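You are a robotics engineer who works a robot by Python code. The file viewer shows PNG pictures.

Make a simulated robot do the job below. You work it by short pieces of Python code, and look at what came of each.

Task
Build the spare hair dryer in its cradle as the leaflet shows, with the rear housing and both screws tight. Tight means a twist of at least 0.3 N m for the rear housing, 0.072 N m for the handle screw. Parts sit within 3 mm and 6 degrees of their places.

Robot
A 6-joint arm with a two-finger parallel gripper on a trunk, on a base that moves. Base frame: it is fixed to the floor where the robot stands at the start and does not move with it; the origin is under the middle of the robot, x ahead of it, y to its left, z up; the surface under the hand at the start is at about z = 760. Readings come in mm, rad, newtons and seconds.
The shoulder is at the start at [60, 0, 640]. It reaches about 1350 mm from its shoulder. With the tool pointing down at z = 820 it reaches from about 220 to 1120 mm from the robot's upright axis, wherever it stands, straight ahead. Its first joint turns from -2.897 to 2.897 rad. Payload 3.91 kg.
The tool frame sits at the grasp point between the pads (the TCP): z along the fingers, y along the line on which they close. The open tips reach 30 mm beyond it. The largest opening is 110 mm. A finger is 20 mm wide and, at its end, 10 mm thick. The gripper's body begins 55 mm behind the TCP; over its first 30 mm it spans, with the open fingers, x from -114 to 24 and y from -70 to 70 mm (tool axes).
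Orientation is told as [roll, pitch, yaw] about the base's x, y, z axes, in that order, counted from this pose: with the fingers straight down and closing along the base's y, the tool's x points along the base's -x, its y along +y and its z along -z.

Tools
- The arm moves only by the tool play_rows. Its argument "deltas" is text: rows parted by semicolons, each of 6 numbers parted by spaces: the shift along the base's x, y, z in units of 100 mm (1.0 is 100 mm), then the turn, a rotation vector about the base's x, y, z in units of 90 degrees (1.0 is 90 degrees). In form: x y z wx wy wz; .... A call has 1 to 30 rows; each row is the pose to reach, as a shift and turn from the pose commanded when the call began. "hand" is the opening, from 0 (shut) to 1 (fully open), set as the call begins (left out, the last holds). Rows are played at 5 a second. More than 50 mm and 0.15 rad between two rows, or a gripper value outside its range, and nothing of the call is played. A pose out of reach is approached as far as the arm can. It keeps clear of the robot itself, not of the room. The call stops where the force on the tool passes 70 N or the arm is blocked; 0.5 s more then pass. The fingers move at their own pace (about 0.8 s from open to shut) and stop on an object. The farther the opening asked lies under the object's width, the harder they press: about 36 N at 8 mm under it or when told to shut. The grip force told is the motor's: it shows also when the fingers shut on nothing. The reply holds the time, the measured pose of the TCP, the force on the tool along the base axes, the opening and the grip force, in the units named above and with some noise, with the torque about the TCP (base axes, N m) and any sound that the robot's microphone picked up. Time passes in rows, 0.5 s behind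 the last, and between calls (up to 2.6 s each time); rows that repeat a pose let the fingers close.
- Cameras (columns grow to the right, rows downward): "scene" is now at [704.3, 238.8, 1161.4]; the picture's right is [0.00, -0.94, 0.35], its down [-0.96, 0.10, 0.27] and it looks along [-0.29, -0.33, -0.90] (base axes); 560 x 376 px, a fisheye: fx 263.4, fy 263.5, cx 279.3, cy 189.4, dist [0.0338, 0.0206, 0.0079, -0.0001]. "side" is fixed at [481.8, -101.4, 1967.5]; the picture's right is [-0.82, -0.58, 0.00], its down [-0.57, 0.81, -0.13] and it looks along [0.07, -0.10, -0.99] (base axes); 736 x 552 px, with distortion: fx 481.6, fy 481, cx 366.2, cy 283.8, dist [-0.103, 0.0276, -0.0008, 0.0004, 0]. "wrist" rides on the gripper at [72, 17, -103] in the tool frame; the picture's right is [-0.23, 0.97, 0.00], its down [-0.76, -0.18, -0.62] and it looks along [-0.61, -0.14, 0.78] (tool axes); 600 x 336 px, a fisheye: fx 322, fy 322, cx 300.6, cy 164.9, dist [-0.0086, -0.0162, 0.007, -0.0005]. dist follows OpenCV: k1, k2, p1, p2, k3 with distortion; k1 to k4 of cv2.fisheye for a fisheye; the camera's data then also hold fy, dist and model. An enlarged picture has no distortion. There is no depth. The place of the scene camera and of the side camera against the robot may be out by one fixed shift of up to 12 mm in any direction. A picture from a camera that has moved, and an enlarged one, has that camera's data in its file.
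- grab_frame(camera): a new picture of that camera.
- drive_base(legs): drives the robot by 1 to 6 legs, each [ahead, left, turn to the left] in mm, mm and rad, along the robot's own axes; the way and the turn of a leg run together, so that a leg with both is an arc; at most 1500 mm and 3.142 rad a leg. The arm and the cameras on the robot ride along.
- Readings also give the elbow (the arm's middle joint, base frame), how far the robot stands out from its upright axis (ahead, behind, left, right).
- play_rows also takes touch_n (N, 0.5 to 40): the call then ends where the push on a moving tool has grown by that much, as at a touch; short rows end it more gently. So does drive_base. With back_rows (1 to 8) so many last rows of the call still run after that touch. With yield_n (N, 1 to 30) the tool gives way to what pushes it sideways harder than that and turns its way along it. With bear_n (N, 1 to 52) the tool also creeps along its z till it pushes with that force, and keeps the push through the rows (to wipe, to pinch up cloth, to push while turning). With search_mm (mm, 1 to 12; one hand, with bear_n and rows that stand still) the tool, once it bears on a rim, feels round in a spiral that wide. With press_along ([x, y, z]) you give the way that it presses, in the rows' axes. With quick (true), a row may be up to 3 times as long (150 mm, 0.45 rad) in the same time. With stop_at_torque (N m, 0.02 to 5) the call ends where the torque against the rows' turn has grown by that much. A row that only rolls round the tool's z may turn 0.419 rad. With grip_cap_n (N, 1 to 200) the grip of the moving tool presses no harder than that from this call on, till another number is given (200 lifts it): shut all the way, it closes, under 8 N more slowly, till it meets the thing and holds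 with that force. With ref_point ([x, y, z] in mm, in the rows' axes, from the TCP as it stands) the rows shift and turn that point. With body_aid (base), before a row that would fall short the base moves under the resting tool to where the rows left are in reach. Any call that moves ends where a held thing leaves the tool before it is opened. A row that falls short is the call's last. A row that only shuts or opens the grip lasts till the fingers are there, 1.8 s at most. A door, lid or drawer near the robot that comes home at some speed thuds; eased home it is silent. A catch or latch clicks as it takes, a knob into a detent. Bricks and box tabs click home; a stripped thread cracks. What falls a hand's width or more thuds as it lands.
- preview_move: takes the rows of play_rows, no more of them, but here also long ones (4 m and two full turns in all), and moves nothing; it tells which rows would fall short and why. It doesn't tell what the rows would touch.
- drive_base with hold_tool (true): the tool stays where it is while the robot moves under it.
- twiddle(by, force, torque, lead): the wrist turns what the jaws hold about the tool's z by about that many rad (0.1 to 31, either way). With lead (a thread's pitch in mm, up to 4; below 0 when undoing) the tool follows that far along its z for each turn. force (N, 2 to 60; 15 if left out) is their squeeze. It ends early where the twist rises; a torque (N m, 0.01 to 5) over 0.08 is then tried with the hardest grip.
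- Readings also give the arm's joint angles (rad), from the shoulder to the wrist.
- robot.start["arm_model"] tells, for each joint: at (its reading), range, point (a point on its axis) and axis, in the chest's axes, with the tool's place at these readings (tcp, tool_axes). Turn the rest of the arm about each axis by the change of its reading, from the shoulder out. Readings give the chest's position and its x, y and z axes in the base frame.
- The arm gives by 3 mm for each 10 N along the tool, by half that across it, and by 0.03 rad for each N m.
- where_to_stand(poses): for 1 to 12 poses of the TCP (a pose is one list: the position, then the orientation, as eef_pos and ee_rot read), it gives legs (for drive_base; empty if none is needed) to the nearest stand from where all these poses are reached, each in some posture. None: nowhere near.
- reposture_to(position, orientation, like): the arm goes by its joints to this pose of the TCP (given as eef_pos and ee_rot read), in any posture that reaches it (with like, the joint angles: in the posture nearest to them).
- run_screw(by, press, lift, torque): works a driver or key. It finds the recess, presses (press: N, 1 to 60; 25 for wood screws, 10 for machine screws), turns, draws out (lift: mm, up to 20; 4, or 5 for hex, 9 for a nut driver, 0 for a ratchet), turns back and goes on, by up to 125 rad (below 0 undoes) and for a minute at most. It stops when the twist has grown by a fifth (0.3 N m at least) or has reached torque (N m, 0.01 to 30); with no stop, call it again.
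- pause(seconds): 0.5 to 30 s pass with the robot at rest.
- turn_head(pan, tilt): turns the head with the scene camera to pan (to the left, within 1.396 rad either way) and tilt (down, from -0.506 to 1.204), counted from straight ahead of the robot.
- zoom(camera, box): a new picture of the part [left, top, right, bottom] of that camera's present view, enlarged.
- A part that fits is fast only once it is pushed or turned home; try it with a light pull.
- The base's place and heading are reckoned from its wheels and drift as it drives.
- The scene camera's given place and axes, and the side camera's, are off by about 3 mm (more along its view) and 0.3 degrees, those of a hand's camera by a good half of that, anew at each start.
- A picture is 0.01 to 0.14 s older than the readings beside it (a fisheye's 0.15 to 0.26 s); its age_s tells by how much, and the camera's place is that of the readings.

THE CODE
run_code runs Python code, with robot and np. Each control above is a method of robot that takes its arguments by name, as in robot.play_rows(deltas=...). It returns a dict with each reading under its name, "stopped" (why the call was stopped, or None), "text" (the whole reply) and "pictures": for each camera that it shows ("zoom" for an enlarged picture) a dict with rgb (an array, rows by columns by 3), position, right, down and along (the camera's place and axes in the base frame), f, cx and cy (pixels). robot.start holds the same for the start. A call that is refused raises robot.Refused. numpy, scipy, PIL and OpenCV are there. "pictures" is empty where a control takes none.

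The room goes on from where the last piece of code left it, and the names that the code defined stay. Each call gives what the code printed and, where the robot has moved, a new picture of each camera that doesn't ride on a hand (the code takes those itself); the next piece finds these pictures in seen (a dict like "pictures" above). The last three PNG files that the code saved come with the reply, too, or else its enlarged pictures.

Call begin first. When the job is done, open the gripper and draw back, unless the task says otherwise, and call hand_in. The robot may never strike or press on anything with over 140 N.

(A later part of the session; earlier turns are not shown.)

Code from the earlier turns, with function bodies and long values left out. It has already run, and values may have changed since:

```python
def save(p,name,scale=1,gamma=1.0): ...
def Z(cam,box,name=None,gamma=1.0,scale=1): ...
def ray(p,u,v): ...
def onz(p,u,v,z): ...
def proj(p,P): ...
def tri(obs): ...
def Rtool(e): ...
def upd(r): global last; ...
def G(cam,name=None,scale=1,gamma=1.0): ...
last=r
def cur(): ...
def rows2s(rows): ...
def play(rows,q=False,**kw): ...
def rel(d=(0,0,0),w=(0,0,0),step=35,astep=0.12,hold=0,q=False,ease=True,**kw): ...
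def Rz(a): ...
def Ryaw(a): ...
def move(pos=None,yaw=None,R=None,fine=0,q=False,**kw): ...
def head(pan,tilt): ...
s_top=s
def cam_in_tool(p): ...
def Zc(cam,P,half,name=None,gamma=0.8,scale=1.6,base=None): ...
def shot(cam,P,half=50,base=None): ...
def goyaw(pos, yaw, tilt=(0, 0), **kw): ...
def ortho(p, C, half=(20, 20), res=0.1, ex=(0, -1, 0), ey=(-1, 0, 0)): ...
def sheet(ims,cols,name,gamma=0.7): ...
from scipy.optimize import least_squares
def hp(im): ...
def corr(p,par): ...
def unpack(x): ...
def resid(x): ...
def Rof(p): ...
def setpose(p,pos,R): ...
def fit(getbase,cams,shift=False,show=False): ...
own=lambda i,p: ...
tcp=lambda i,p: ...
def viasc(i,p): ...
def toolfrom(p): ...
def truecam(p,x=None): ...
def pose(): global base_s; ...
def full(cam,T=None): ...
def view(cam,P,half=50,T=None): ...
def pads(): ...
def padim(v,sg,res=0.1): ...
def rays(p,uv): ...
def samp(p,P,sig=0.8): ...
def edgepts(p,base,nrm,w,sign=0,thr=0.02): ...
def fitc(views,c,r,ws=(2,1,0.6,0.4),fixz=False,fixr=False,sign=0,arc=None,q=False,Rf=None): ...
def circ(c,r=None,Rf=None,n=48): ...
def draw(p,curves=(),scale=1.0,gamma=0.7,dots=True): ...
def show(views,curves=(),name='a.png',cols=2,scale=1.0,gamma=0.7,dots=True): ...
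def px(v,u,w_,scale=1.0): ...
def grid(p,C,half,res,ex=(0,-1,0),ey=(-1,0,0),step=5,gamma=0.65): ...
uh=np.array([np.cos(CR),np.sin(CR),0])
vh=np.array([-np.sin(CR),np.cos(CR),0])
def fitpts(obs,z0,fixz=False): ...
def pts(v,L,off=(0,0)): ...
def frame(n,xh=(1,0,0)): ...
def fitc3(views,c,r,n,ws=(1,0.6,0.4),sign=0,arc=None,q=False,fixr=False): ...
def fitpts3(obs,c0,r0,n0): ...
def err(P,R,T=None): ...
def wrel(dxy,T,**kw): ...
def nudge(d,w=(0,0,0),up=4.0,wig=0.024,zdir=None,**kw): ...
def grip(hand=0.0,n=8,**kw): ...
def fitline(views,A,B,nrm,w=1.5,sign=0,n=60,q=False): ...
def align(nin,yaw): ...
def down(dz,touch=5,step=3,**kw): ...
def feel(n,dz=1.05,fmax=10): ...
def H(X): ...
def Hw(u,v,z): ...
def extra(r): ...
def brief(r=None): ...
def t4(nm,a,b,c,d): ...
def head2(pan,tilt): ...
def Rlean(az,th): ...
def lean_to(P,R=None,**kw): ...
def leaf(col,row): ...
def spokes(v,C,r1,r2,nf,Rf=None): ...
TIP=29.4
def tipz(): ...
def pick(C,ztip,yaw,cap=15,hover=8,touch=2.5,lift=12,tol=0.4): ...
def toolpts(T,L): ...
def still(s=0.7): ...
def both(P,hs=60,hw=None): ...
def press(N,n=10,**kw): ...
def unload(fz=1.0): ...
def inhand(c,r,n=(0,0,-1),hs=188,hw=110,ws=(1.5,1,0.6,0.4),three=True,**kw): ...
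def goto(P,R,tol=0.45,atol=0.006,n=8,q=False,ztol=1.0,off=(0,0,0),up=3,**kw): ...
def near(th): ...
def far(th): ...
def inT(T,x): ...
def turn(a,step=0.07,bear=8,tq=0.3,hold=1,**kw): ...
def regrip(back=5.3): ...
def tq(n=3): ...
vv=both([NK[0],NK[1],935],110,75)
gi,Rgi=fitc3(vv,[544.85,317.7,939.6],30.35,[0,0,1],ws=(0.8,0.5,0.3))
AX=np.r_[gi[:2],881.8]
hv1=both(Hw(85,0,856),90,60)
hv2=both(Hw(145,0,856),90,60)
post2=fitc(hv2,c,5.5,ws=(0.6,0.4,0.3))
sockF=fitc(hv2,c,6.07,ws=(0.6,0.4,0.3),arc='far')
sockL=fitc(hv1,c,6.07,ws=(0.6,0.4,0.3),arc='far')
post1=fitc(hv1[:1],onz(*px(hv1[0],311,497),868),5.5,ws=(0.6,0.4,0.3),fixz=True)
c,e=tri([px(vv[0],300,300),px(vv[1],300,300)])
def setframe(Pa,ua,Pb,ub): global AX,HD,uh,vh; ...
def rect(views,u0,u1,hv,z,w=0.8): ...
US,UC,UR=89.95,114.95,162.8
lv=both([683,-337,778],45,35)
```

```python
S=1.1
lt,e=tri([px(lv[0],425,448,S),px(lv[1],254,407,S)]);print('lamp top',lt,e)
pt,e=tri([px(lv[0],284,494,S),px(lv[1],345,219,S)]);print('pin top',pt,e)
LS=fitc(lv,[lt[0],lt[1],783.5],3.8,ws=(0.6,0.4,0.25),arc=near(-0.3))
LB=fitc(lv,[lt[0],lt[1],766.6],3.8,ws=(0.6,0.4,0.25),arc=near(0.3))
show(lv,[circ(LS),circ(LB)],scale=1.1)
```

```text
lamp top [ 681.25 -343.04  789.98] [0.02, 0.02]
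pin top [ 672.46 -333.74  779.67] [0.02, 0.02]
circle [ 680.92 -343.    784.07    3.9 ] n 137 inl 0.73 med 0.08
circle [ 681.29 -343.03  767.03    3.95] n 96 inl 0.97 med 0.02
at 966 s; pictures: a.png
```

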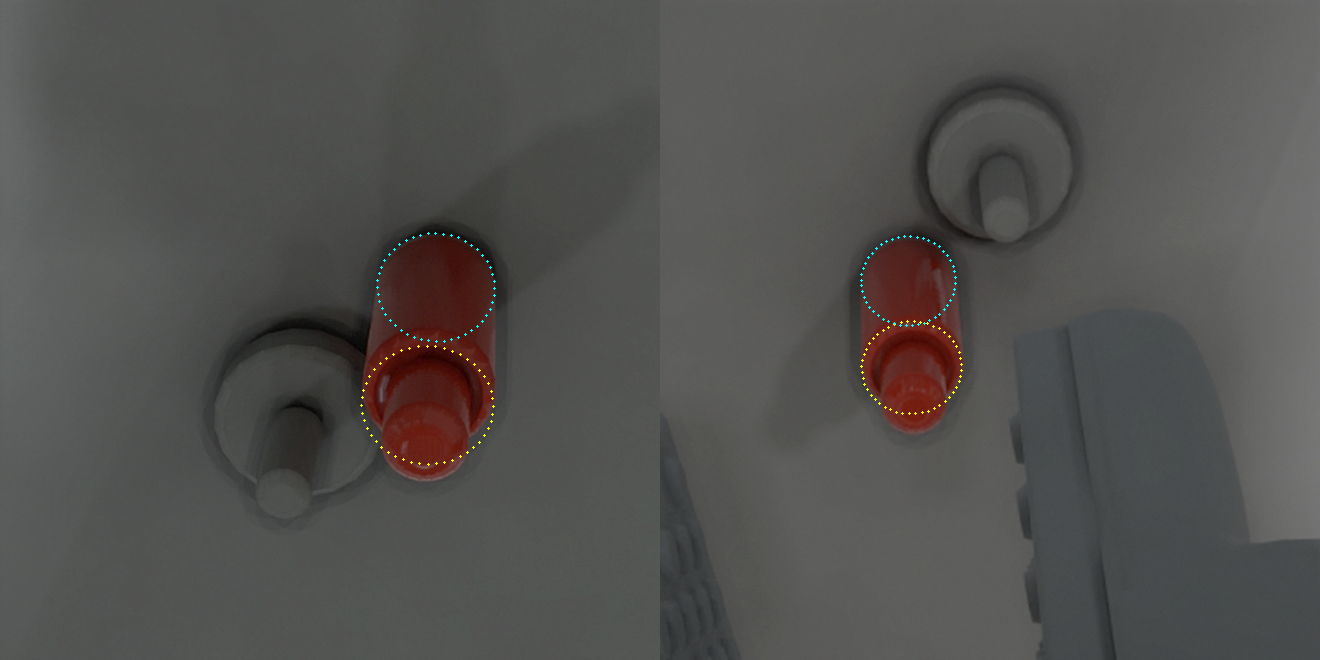

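```python
def pickoff(C,ztip,yaw,xoff=0,cap=12,hover=10,tol=0.35,lift=10,hand=None):
    R=Ryaw(yaw); P=np.r_[C[:2],0]-R[:,0]*xoff
    move([P[0],P[1],ztip+hover+TIP+22],yaw=yaw,q=True,step=15,**({'hand':hand} if hand else {}))
    pick(P,ztip,yaw,cap=cap,hover=hover,tol=tol,lift=lift)
LC_=np.array([681.27,-343.03])
pickoff(LC_,775.3,np.radians(-46.6),xoff=2.5,hover=18,hand=0.15)
def cyl_inhand(x0,zb,r,th=0.3,hs=60,hw=40,ws=(1.2,0.6,0.3)):
    still(); T=pose(); C=T[0]+T[1]@[x0,0,zb-6]; vs=[view('scene',C,hs,T),view('wrist',C,hw,T)]
    b=fitc(vs,T[0]+T[1]@[x0,0,zb],r,ws=ws,arc=near(th),fixr=True,Rf=frame(-T[1][:,2])); print('bottom in hand',inT(T,b)); return inT(T,b)[:3],vs,b
move([None,None,1000],step=20,q=True)
move(Hw(100,0,1000),yaw=HD,step=25,q=True)
move(Hw(80,0,930),yaw=HD,step=15,hold=2)
offb,vs,b=cyl_inhand(2.5,37.7,3.95)
show(vs,[circ(b)])
```

```text
goto 5 err [0.33 0.09 0.61] [ 2.4  0.3 -0.2] F [-0.6, -1.0, -0.2]
tips [ 683.56 -345.34  775.59] off [ 0.57 -0.49]
t 981.5 pos [682.4, -345.9, 805.0] rot [-0.002, 0.005, -0.813] F [-0.4, 0.2, 2.0] T [-0.01, -0.02, 0.0] w 6.5 gf 29.5  ['mean force: [-0.1, -0.04, 1.15]']
tips at grip [ 683.42 -345.67  776.03]
t 983.0 pos [682.7, -346.1, 815.1] rot [-0.002, 0.003, -0.813] F [-0.4, -0.5, 0.8] T [-0.02, -0.01, 0.0] w 6.5 gf 30.3  ['mean force: [-0.02, 0.22, -0.16]']
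t 993.9 pos [559.5, 240.7, 929.2] rot [0.004, -0.006, -1.368] F [0.7, -0.6, 0.4] T [-0.02, -0.03, -0.03] w 6.5 gf 30.1  ['mean force: [-0.1, -0.06, -0.29]']
circle [559.84 243.2  891.31   3.95] n 94 inl 0.88 med 0.042
bottom in hand [ 3.13  0.05 38.25  3.95]
at 995 s; pictures: scene, side, a.png
```

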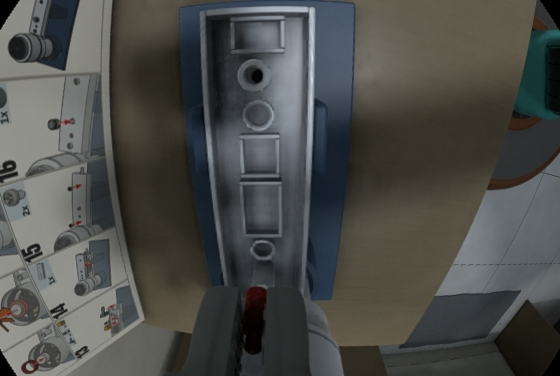

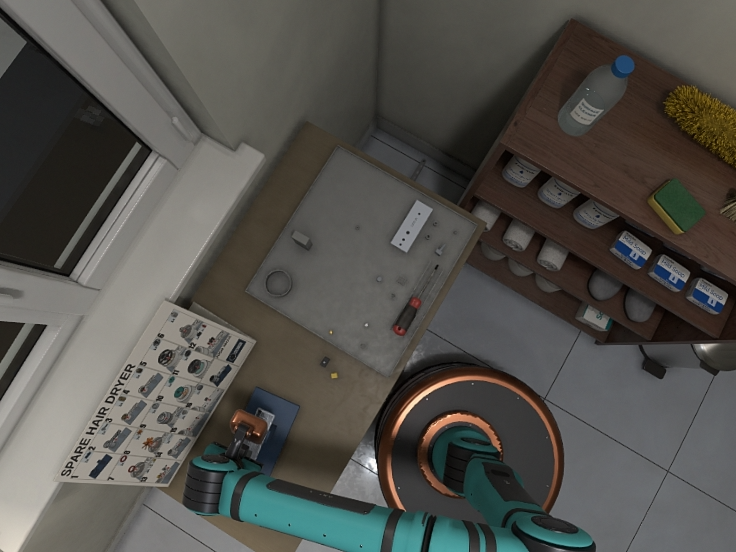

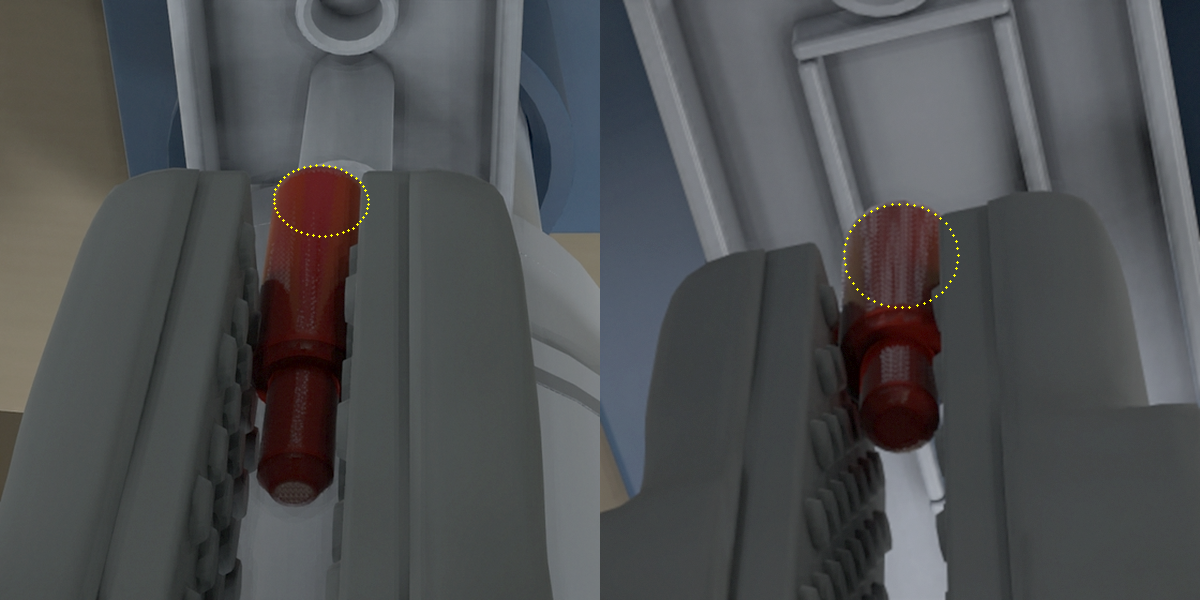

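```python
T=vs[0]['T']; X,e=tri([px(vs[0],295,492),px(vs[1],298,420)]); print('top in hand',inT(T,X),e)
v=view('scene',sockL[:3],40,T); s2=fitc([v],sockL[:3],6.1,ws=(0.8,0.4,0.25),fixz=True,fixr=True); print(H(s2))
ob=np.array([offb[0],offb[1],39.2]); tgt=(s2[:2]+sockL[:2])/2
move(np.r_[tgt,900]+np.r_[uh[:2]*3.1,0],yaw=HD,q=True,step=10)
goto(np.r_[tgt,856.5],HD,off=ob,tol=0.25,step=8,n=10)
r=down(12,3,step=1.1)
T=pose();print('bottom',H(T[0]+T[1]@ob))
vs=both(Hw(69,0,858),60,40); show(vs)
```

```text
top in hand [ 3.67  0.01 15.4 ] [0.02, 0.02]
circle [558.38 252.15 853.93   6.17] n 120 inl 0.92 med 0.024
[ 68.86  -0.01 853.93]
  goto 7 err [ 0.16 -0.07 -0.25] [ 4.3 -1.9 -1.5] F [-0.2, -0.7, 0.0]
t 1009.5 pos [558.8, 249.3, 887.1] rot [-0.001, -0.004, -1.362] F [-0.4, -0.3, 1.6] T [0.0, 0.0, 0.01] w 6.5 gf 30.2 STOP stopped in row 10: the force on the tool changed by as much as was ask []
bottom [ 69.09   0.51 848.28]
at 1010 s; pictures: scene, side, a.png
```

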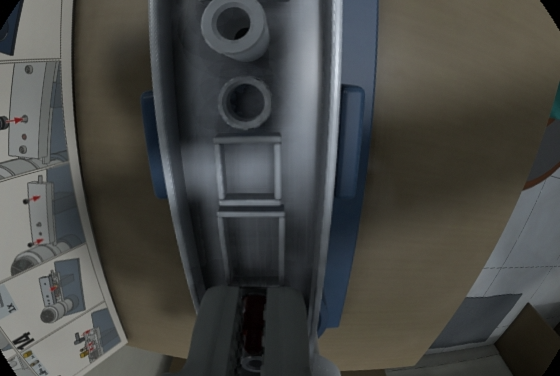

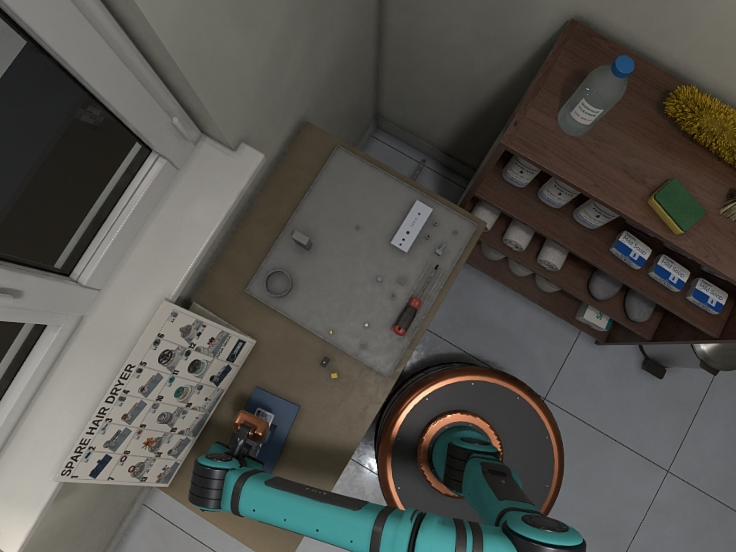

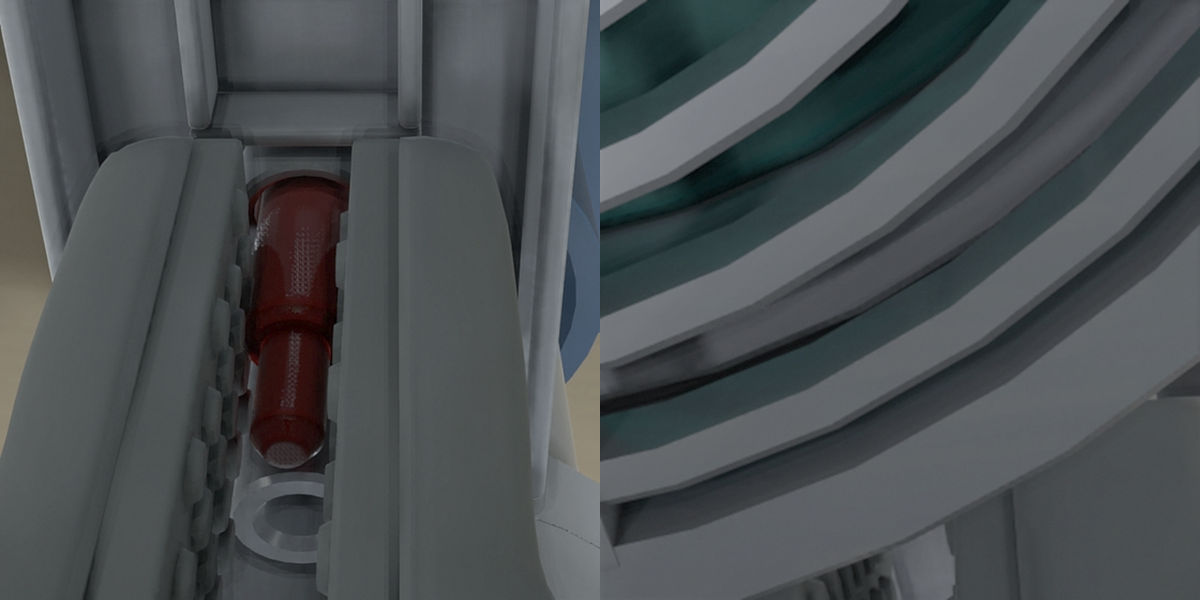

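```python
press(6,n=8); press(2,n=8)
grip(0.135,5)
rel([0,0,30],step=6,hold=1,q=True)
move(Hw(92,0,935),q=True,hold=1)
vv=both(Hw(69,0,862),50,35)
X,e=None,None
move([None,None,1000],q=True,hand=0.27)
move([500,10,960],yaw=0,q=True)
move([495,8,850],yaw=0,hold=2,step=15)
sw=both([538,3,770],55,40); cp=both([500,10,768],45,32)
show(vv+sw+cp,[circ(Hw(68.9,0,872),2.6)],scale=0.9)
```

```text
t 1012.0 pos [558.7, 249.5, 887.1] rot [-0.001, -0.004, -1.362] F [-0.4, -0.9, 5.8] T [-0.02, 0.03, 0.03] w 6.5 gf 30.4  ['mean force: [0.15, -0.84, 4.97]']
  sank [ 0.07 -0.18  0.03]
t 1013.8 pos [558.8, 249.5, 887.1] rot [-0.001, -0.004, -1.362] F [-0.7, 0.8, 1.1] T [0.05, 0.0, 0.02] w 6.5 gf 30.5  ['mean force: [0.04, 0.07, 2.45]']
  sank [-0.06 -0.03 -0.04]
t 1015.2 pos [559.2, 249.9, 887.5] rot [0.007, -0.004, -1.363] F [0.1, 0.5, 0.7] T [0.01, 0.03, 0.0] w 14.5 gf 0.0  ['mean force: [0.07, -0.07, 0.29]']
t 1025.7 pos [496.5, 6.0, 850.0] rot [-0.005, -0.005, -0.003] F [-0.2, -0.8, -0.1] T [0.03, -0.05, -0.01] w 29.6 gf 0.1  ['mean force: [-0.03, 0.19, -0.21]']
at 1027 s; pictures: scene, side, a.png
```

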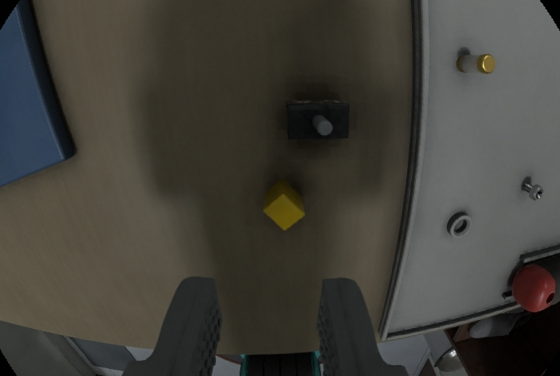

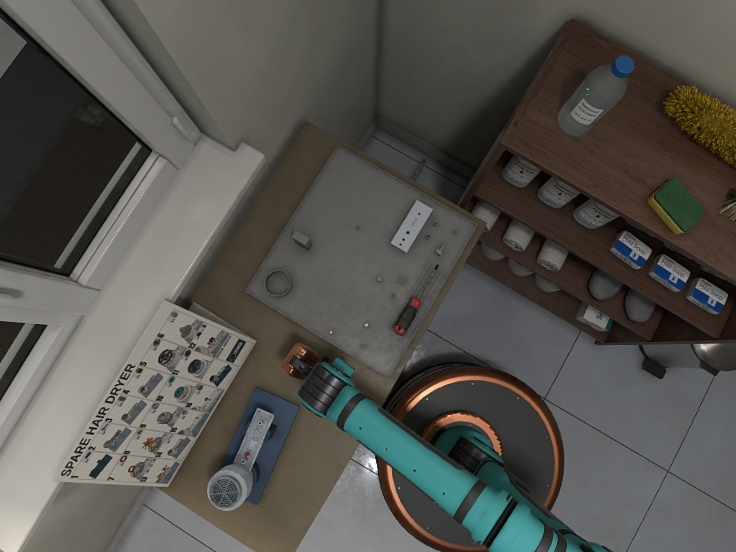

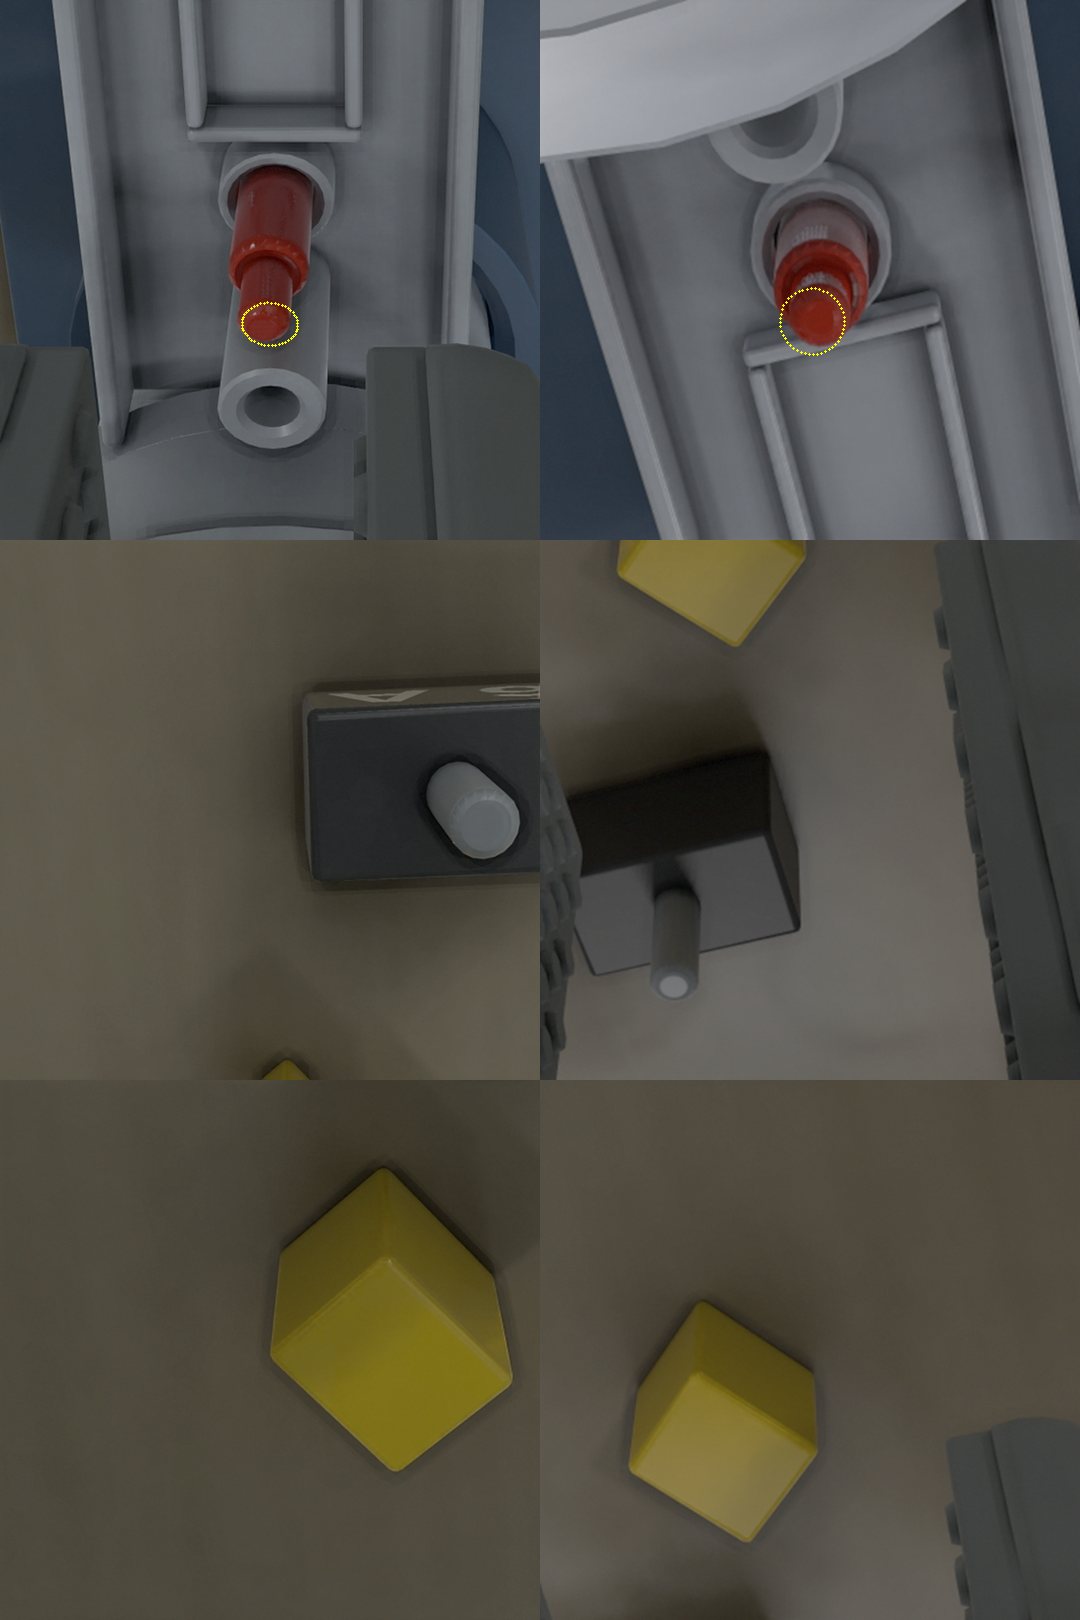

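```python
S=0.9
X,e=tri([px(vv[0],266,326,S),px(vv[1],277,319,S)]);print('lamp top',H(X),e)
def rectpts(x,n=12):
    c=np.array(x[:3]);a=np.array([np.cos(x[3]),np.sin(x[3]),0]);b=np.array([-a[1],a[0],0]);t=np.linspace(-0.5,0.5,n)[:,None]
    return np.vstack([c+a*x[4]/2+b*x[5]*t,c-a*x[4]/2+b*x[5]*t,c+b*x[5]/2+a*x[4]*t,c-b*x[5]/2+a*x[4]*t])
def fitrect(views,x,ws=(0.8,0.5,0.3),fix=(),side=None,q=False):
    "x = cx,cy,z,yaw,L,W of a level rectangle"
    x=np.array(x,float);x0=x.copy()
    for w in ws:
        D=[];a=np.array([np.cos(x[3]),np.sin(x[3]),0]);b=np.array([-a[1],a[0],0]);t=np.linspace(-0.42,0.42,30)[:,None]
        for p in views:
            for k,(n,e,h,l) in enumerate(((a,b,x[4]/2,x[5]),(-a,b,x[4]/2,x[5]),(b,a,x[5]/2,x[4]),(-b,a,x[5]/2,x[4]))):
                facing=(p['position']-x[:3]-n*h)@n>0
                if side=='far' and facing: continue
                if side=='near' and not facing: continue
                uv,wt=edgepts(p,x[:3]+n*h+e*l*t,np.tile(n,(30,1)),w)
                if len(uv): D.append((k,p['position'],rays(p,uv),wt))
        def f(y):
            a=np.array([np.cos(y[3]),np.sin(y[3]),0]);b=np.array([-a[1],a[0],0]);o=[]
            for k,P,d,wt in D:
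                X=P+d*((y[2]-P[2])/d[:,2])[:,None]; o.append(((X-y[:3])@(a,-a,b,-b)[k]-y[4+k//2]/2)*wt/0.4)
            return np.r_[np.concatenate(o),[(y[i]-x0[i])*(100 if i in fix else 0.01) for i in range(6)]]
        so=least_squares(f,x,loss='cauchy',f_scale=w/5);x=so.x
    if not q: print('rect',x[:3].round(2),'deg',np.degrees(x[3]).round(2),x[4:].round(2),'inl',(abs(so.fun)<0.15).mean().round(2))
    return x
st,e=tri([px(sw[0],485,827-540,S),px(sw[1],133,986-540,S)]);print('stem top',st,e)
a_,e=tri([px(sw[0],312,878-540,S),px(sw[1],230,837-540,S)]);b_,e2=tri([px(sw[0],309,712-540,S),px(sw[1],260,930-540,S)]);print(a_,b_,e,e2)
sw=both(st-[0,0,10],50,40)
SW=fitrect(sw,[st[0],st[1],a_[2],np.arctan2(*(b_-a_)[1::-1])-np.pi/2,24,14])
cs=[tri([px(cp[0],a[0],a[1]-1080,S),px(cp[1],b[0]-540,b[1]-1080,S)])[0] for a,b in [((388,1260),(748,1541)),((512,1380),(629,1468)),((396,1471),(697,1372)),((271,1355),(817,1452))]]
print(np.array(cs)); d1=cs[1]-cs[0];d2=cs[2]-cs[1];print(np.linalg.norm(d1),np.linalg.norm(d2))
CP=fitrect(cp,[*np.mean(cs,0),np.arctan2(d1[1],d1[0]),14,12])
show(sw+cp,[rectpts(SW),rectpts(CP)],gamma=0.6)
```

```text
lamp top [ 68.74   0.4  872.03] [0.03, 0.03]
stem top [541.56 -11.96 790.55] [0.08, 0.08]
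[534.88  -0.35 777.11] [547.89   0.04 776.04] [0.05, 0.05] [0.04, 0.04]
rect [541.72 -11.66 776.89] deg -87.49 [23.59 13.38] inl 0.88
[[512.18   1.44 778.14]
 [502.41  -7.69 777.89]
 [494.68   0.76 777.91]
 [504.68   9.81 778.15]]
13.381510465330429 11.448126730766345
rect [503.53   1.08 777.84] deg -137.48 [13.94 12.  ] inl 0.91
at 1028 s; pictures: scene, side, a.png
```

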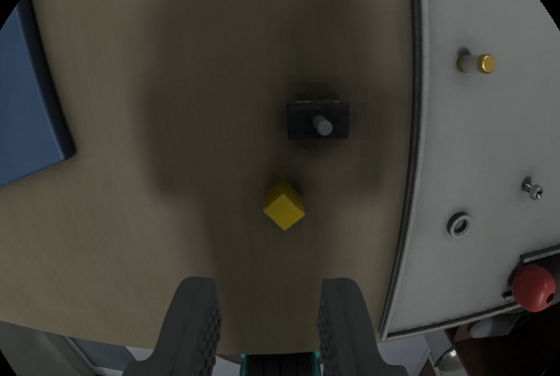

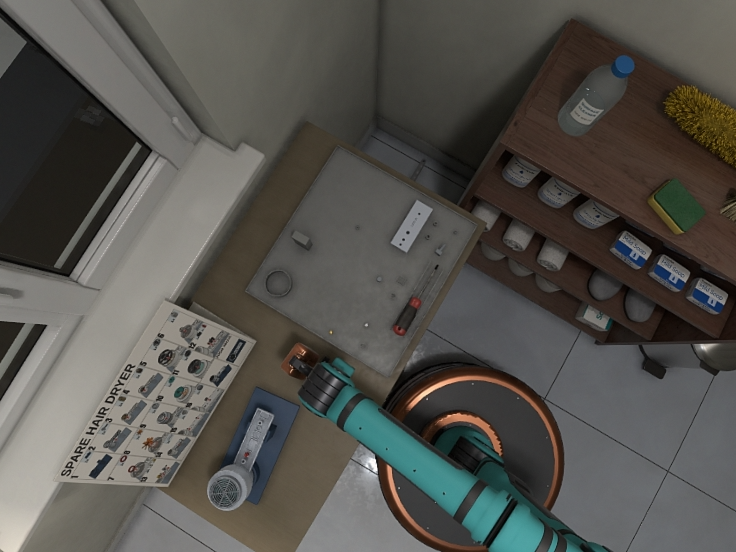

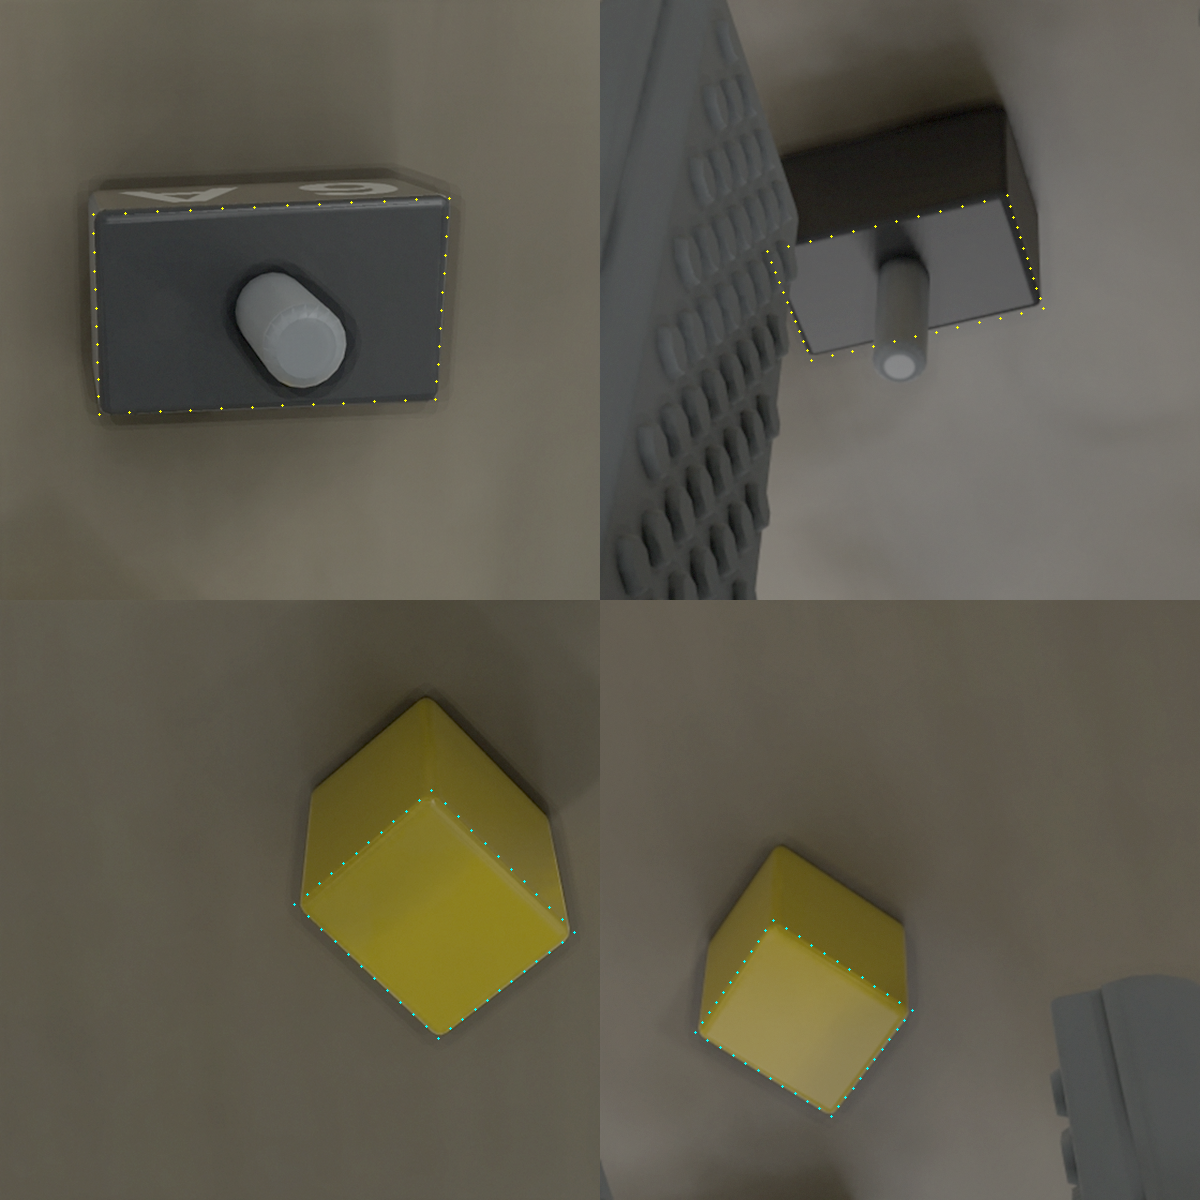

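```python
pickoff([541.6,-11.9],770.3,SW[3],xoff=0,cap=20,hover=22,hand=0.21)
move([None,None,960],step=20,q=True)
move(Hw(130,0,960),yaw=HD,step=25,q=True)
move(Hw(95,0,930),yaw=HD,step=15,hold=2)
still(); T=pose(); C=T[0]+T[1]@[0,0,25]; vs=[view('scene',C,85,T),view('wrist',C,50,T)]
stt=fitc(vs,T[0]+T[1]@[0,0,9.9],2.5,ws=(1.2,0.6,0.3),arc='far'); print(inT(T,stt))
def boxedges(T,c,L,W,zs):
    return np.vstack([T[0]+np.array([[c[0]+sx*L/2,c[1]+t,z] for sx in(-1,1) for z in zs for t in np.linspace(-W/2,W/2,7)])@T[1].T])
show(vs,[circ(stt),boxedges(T,inT(T,stt),24,14,(23.3,39.3))],gamma=0.55)
```

```text
goto 8 err [-0.24  0.37  0.24] [ 4.1 -2.6 -3.9] F [-0.6, -0.4, 0.6]
tips [542.44 -12.07 770.26] off [ 0.84 -0.17]
t 1049.9 pos [541.9, -12.1, 799.4] rot [0.003, -0.004, -1.533] F [0.0, 0.1, -0.3] T [0.03, 0.02, -0.03] w 12.9 gf 20.6  ['mean force: [0.24, 0.1, 0.18]']
tips at grip [542.74 -12.32 770.26]
t 1051.5 pos [540.5, -11.4, 809.7] rot [0.003, -0.004, -1.533] F [-0.6, -0.4, 0.3] T [0.03, 0.01, 0.0] w 12.9 gf 20.4  ['mean force: [0.17, -0.16, 0.0]']
t 1058.6 pos [562.4, 225.6, 928.8] rot [-0.003, 0.001, -1.365] F [-0.8, 0.3, -0.3] T [0.02, 0.0, 0.02] w 12.9 gf 20.8  ['mean force: [-0.22, -0.05, -0.33]']
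circle [563.77 225.56 919.56   2.29] n 127 inl 0.69 med 0.098
[-0.06 -0.06  9.49  2.29]
at 1059 s; pictures: scene, side, a.png
```

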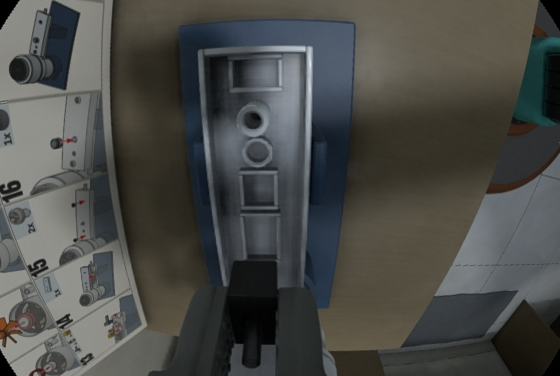

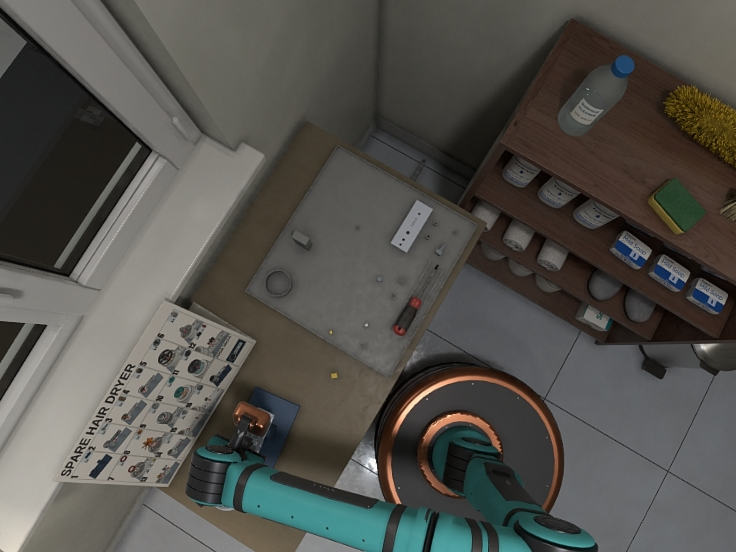

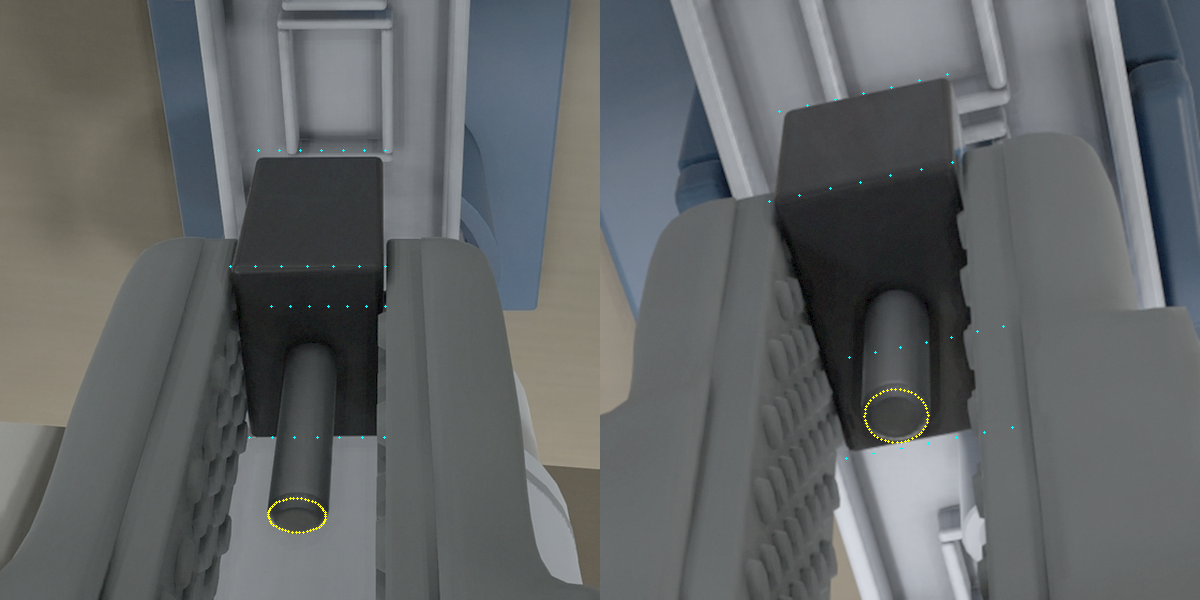

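```python
def box_inhand(vs,x0,L,W,zb,w=1.5):
    T=vs[0]['T'];P,R=T;rows=[];rhs=[];ang=[]
    for v,sx in zip(vs,(-1,1)):
        A=P+R@[x0+sx*L/2,-W/2+2,zb];B=P+R@[x0+sx*L/2,W/2-2,zb]; a,b=fitline([v],A,B,R[:,0],w,q=True); a=inT(T,a);b=inT(T,b)
        c=inT(T,v['position']); m=(a+b)/2; s=(m[0]-c[0])/(m[2]-c[2]); rows.append([1,-s]); rhs.append(m[0]-sx*L/2); ang.append(-(b[0]-a[0])/(b[1]-a[1]))
    x,dz=np.linalg.solve(rows,rhs); print('box in hand x',round(x,2),'zb',round(zb+dz,2),'turn',np.round(ang,3)); return x,zb+dz,np.mean(ang)
x,zb,an=box_inhand(vs,0,24,14,39)
ob=np.array([x,0.05,39.3])
def insert(tgt,ob,z0,yaw,depth=12,touch=3,tol=0.25):
    R=Ryaw(yaw) if np.isscalar(yaw) else yaw
    move(np.r_[tgt[:2],z0+12]-R@ob,R=R,q=True,step=10)
    goto(np.r_[tgt[:2],z0],R,off=ob,tol=tol,step=8,n=12)
    r=down(depth,touch,step=1.1)
    T=pose();print('bottom',H(T[0]+T[1]@ob)); return r
insert(Hw(US,0,0),ob,855.5,HD)
vs=both(Hw(US,0,858),90,45); show(vs,gamma=0.55)
```

```text
box in hand x 0.15 zb 38.59 turn [-0.01  0.  ]
  goto 12 err [ 0.46  0.15 -0.03] [ 1.8 -2.  -1. ] F [-0.3, 0.3, 0.4]
t 1081.9 pos [563.0, 231.6, 892.6] rot [-0.002, -0.003, -1.364] F [0.1, 0.5, 0.4] T [-0.01, -0.02, 0.03] w 12.9 gf 20.5 STOP stopped in row 5: the force on the tool changed by as much as was aske []
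bottom [ 89.85   0.08 851.89]
at 1083 s; pictures: scene, side, a.png
```

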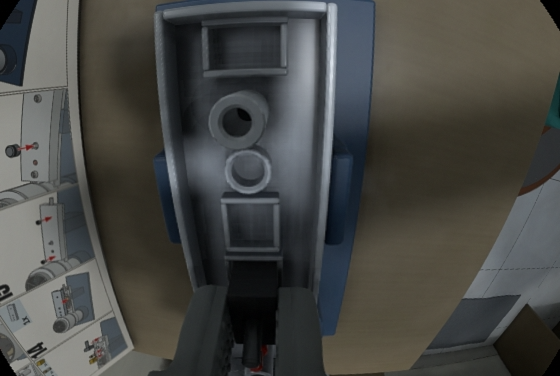

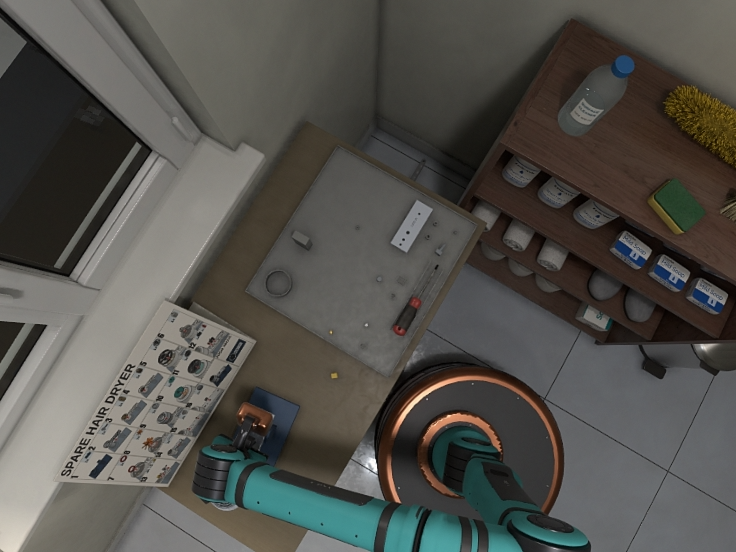

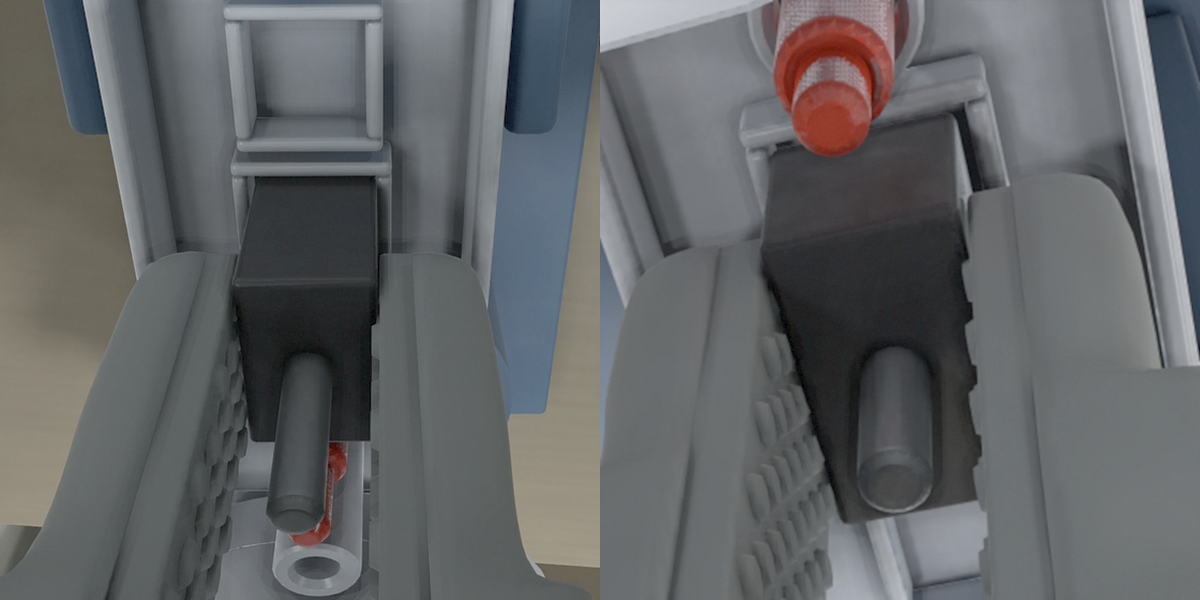

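```python
r=down(7,5,step=1.1)
T=pose();print('bottom',H(T[0]+T[1]@ob))
```

```text
t 1084.7 pos [562.0, 231.0, 887.4] rot [-0.002, -0.003, -1.364] F [-0.5, 0.4, 0.3] T [0.03, 0.02, 0.02] w 12.9 gf 20.7 STOP stopped in row 7: the force on the tool changed by as much as was aske []
bottom [ 89.93  -0.39 848.33]
at 1085 s; pictures: scene, side
```

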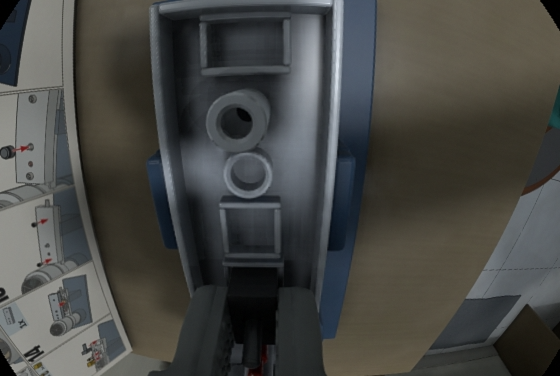

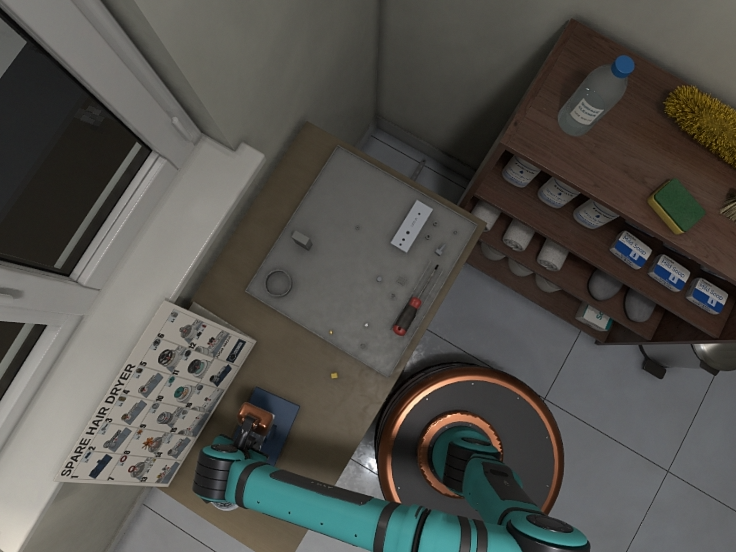

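```python
def seat_release(hand,N=8,up=35):
    play([np.zeros(6)]*8,bear_n=N); play([np.zeros(6)]*8,bear_n=1.5,q=True); print('seated tips',H(tipz()))
    grip(hand,5,q=True); print('after opening',H(tipz()),last['grip_width'],last['wrist_force'])
    rel([0,0,up],step=6,hold=1,q=True)
seat_release(0.17)
move(Hw(105,0,935),q=True,hold=1)
vv=both(Hw(90,0,862),60,45)
X=fitc(vv,Hw(US,0,877.8),2.4,ws=(1,0.5,0.3),arc='far'); print('stem',H(X))
move([None,None,980],q=True,hand=0.16)
move([560,-60,950],yaw=0,q=True)
fu0=onz(s_top,361/1.6,224/1.6,780);print(fu0)
move([fu0[0]-18,fu0[1],855],yaw=0,hold=2,step=15)
fu=both(fu0-[0,0,5],45,35)
show(vv+fu,[circ(X)])
```

```text
t 1086.5 pos [561.9, 231.0, 887.3] rot [-0.002, -0.003, -1.364] F [-0.6, -0.6, 7.9] T [-0.02, 0.03, 0.01] w 12.9 gf 20.7  ['mean force: [0.28, -0.33, 6.9]']
seated tips [ 90.05  -0.41 858.13]
after opening [ 89.7   -0.39 857.99] 19.3 [-0.1, 0.0, -0.7]
circle [562.35 231.45 877.64   2.49] n 126 inl 0.92 med 0.025
stem [ 89.93  -0.38 877.64]
[576.24 -77.1  780.  ]
t 1100.4 pos [558.2, -78.3, 858.7] rot [-0.002, 0.004, 0.001] F [0.2, 0.8, -0.3] T [0.02, -0.01, 0.0] w 17.0 gf 0.0  ['mean force: [0.21, 0.18, -0.22]']
at 1101 s; pictures: scene, side, a.png
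```

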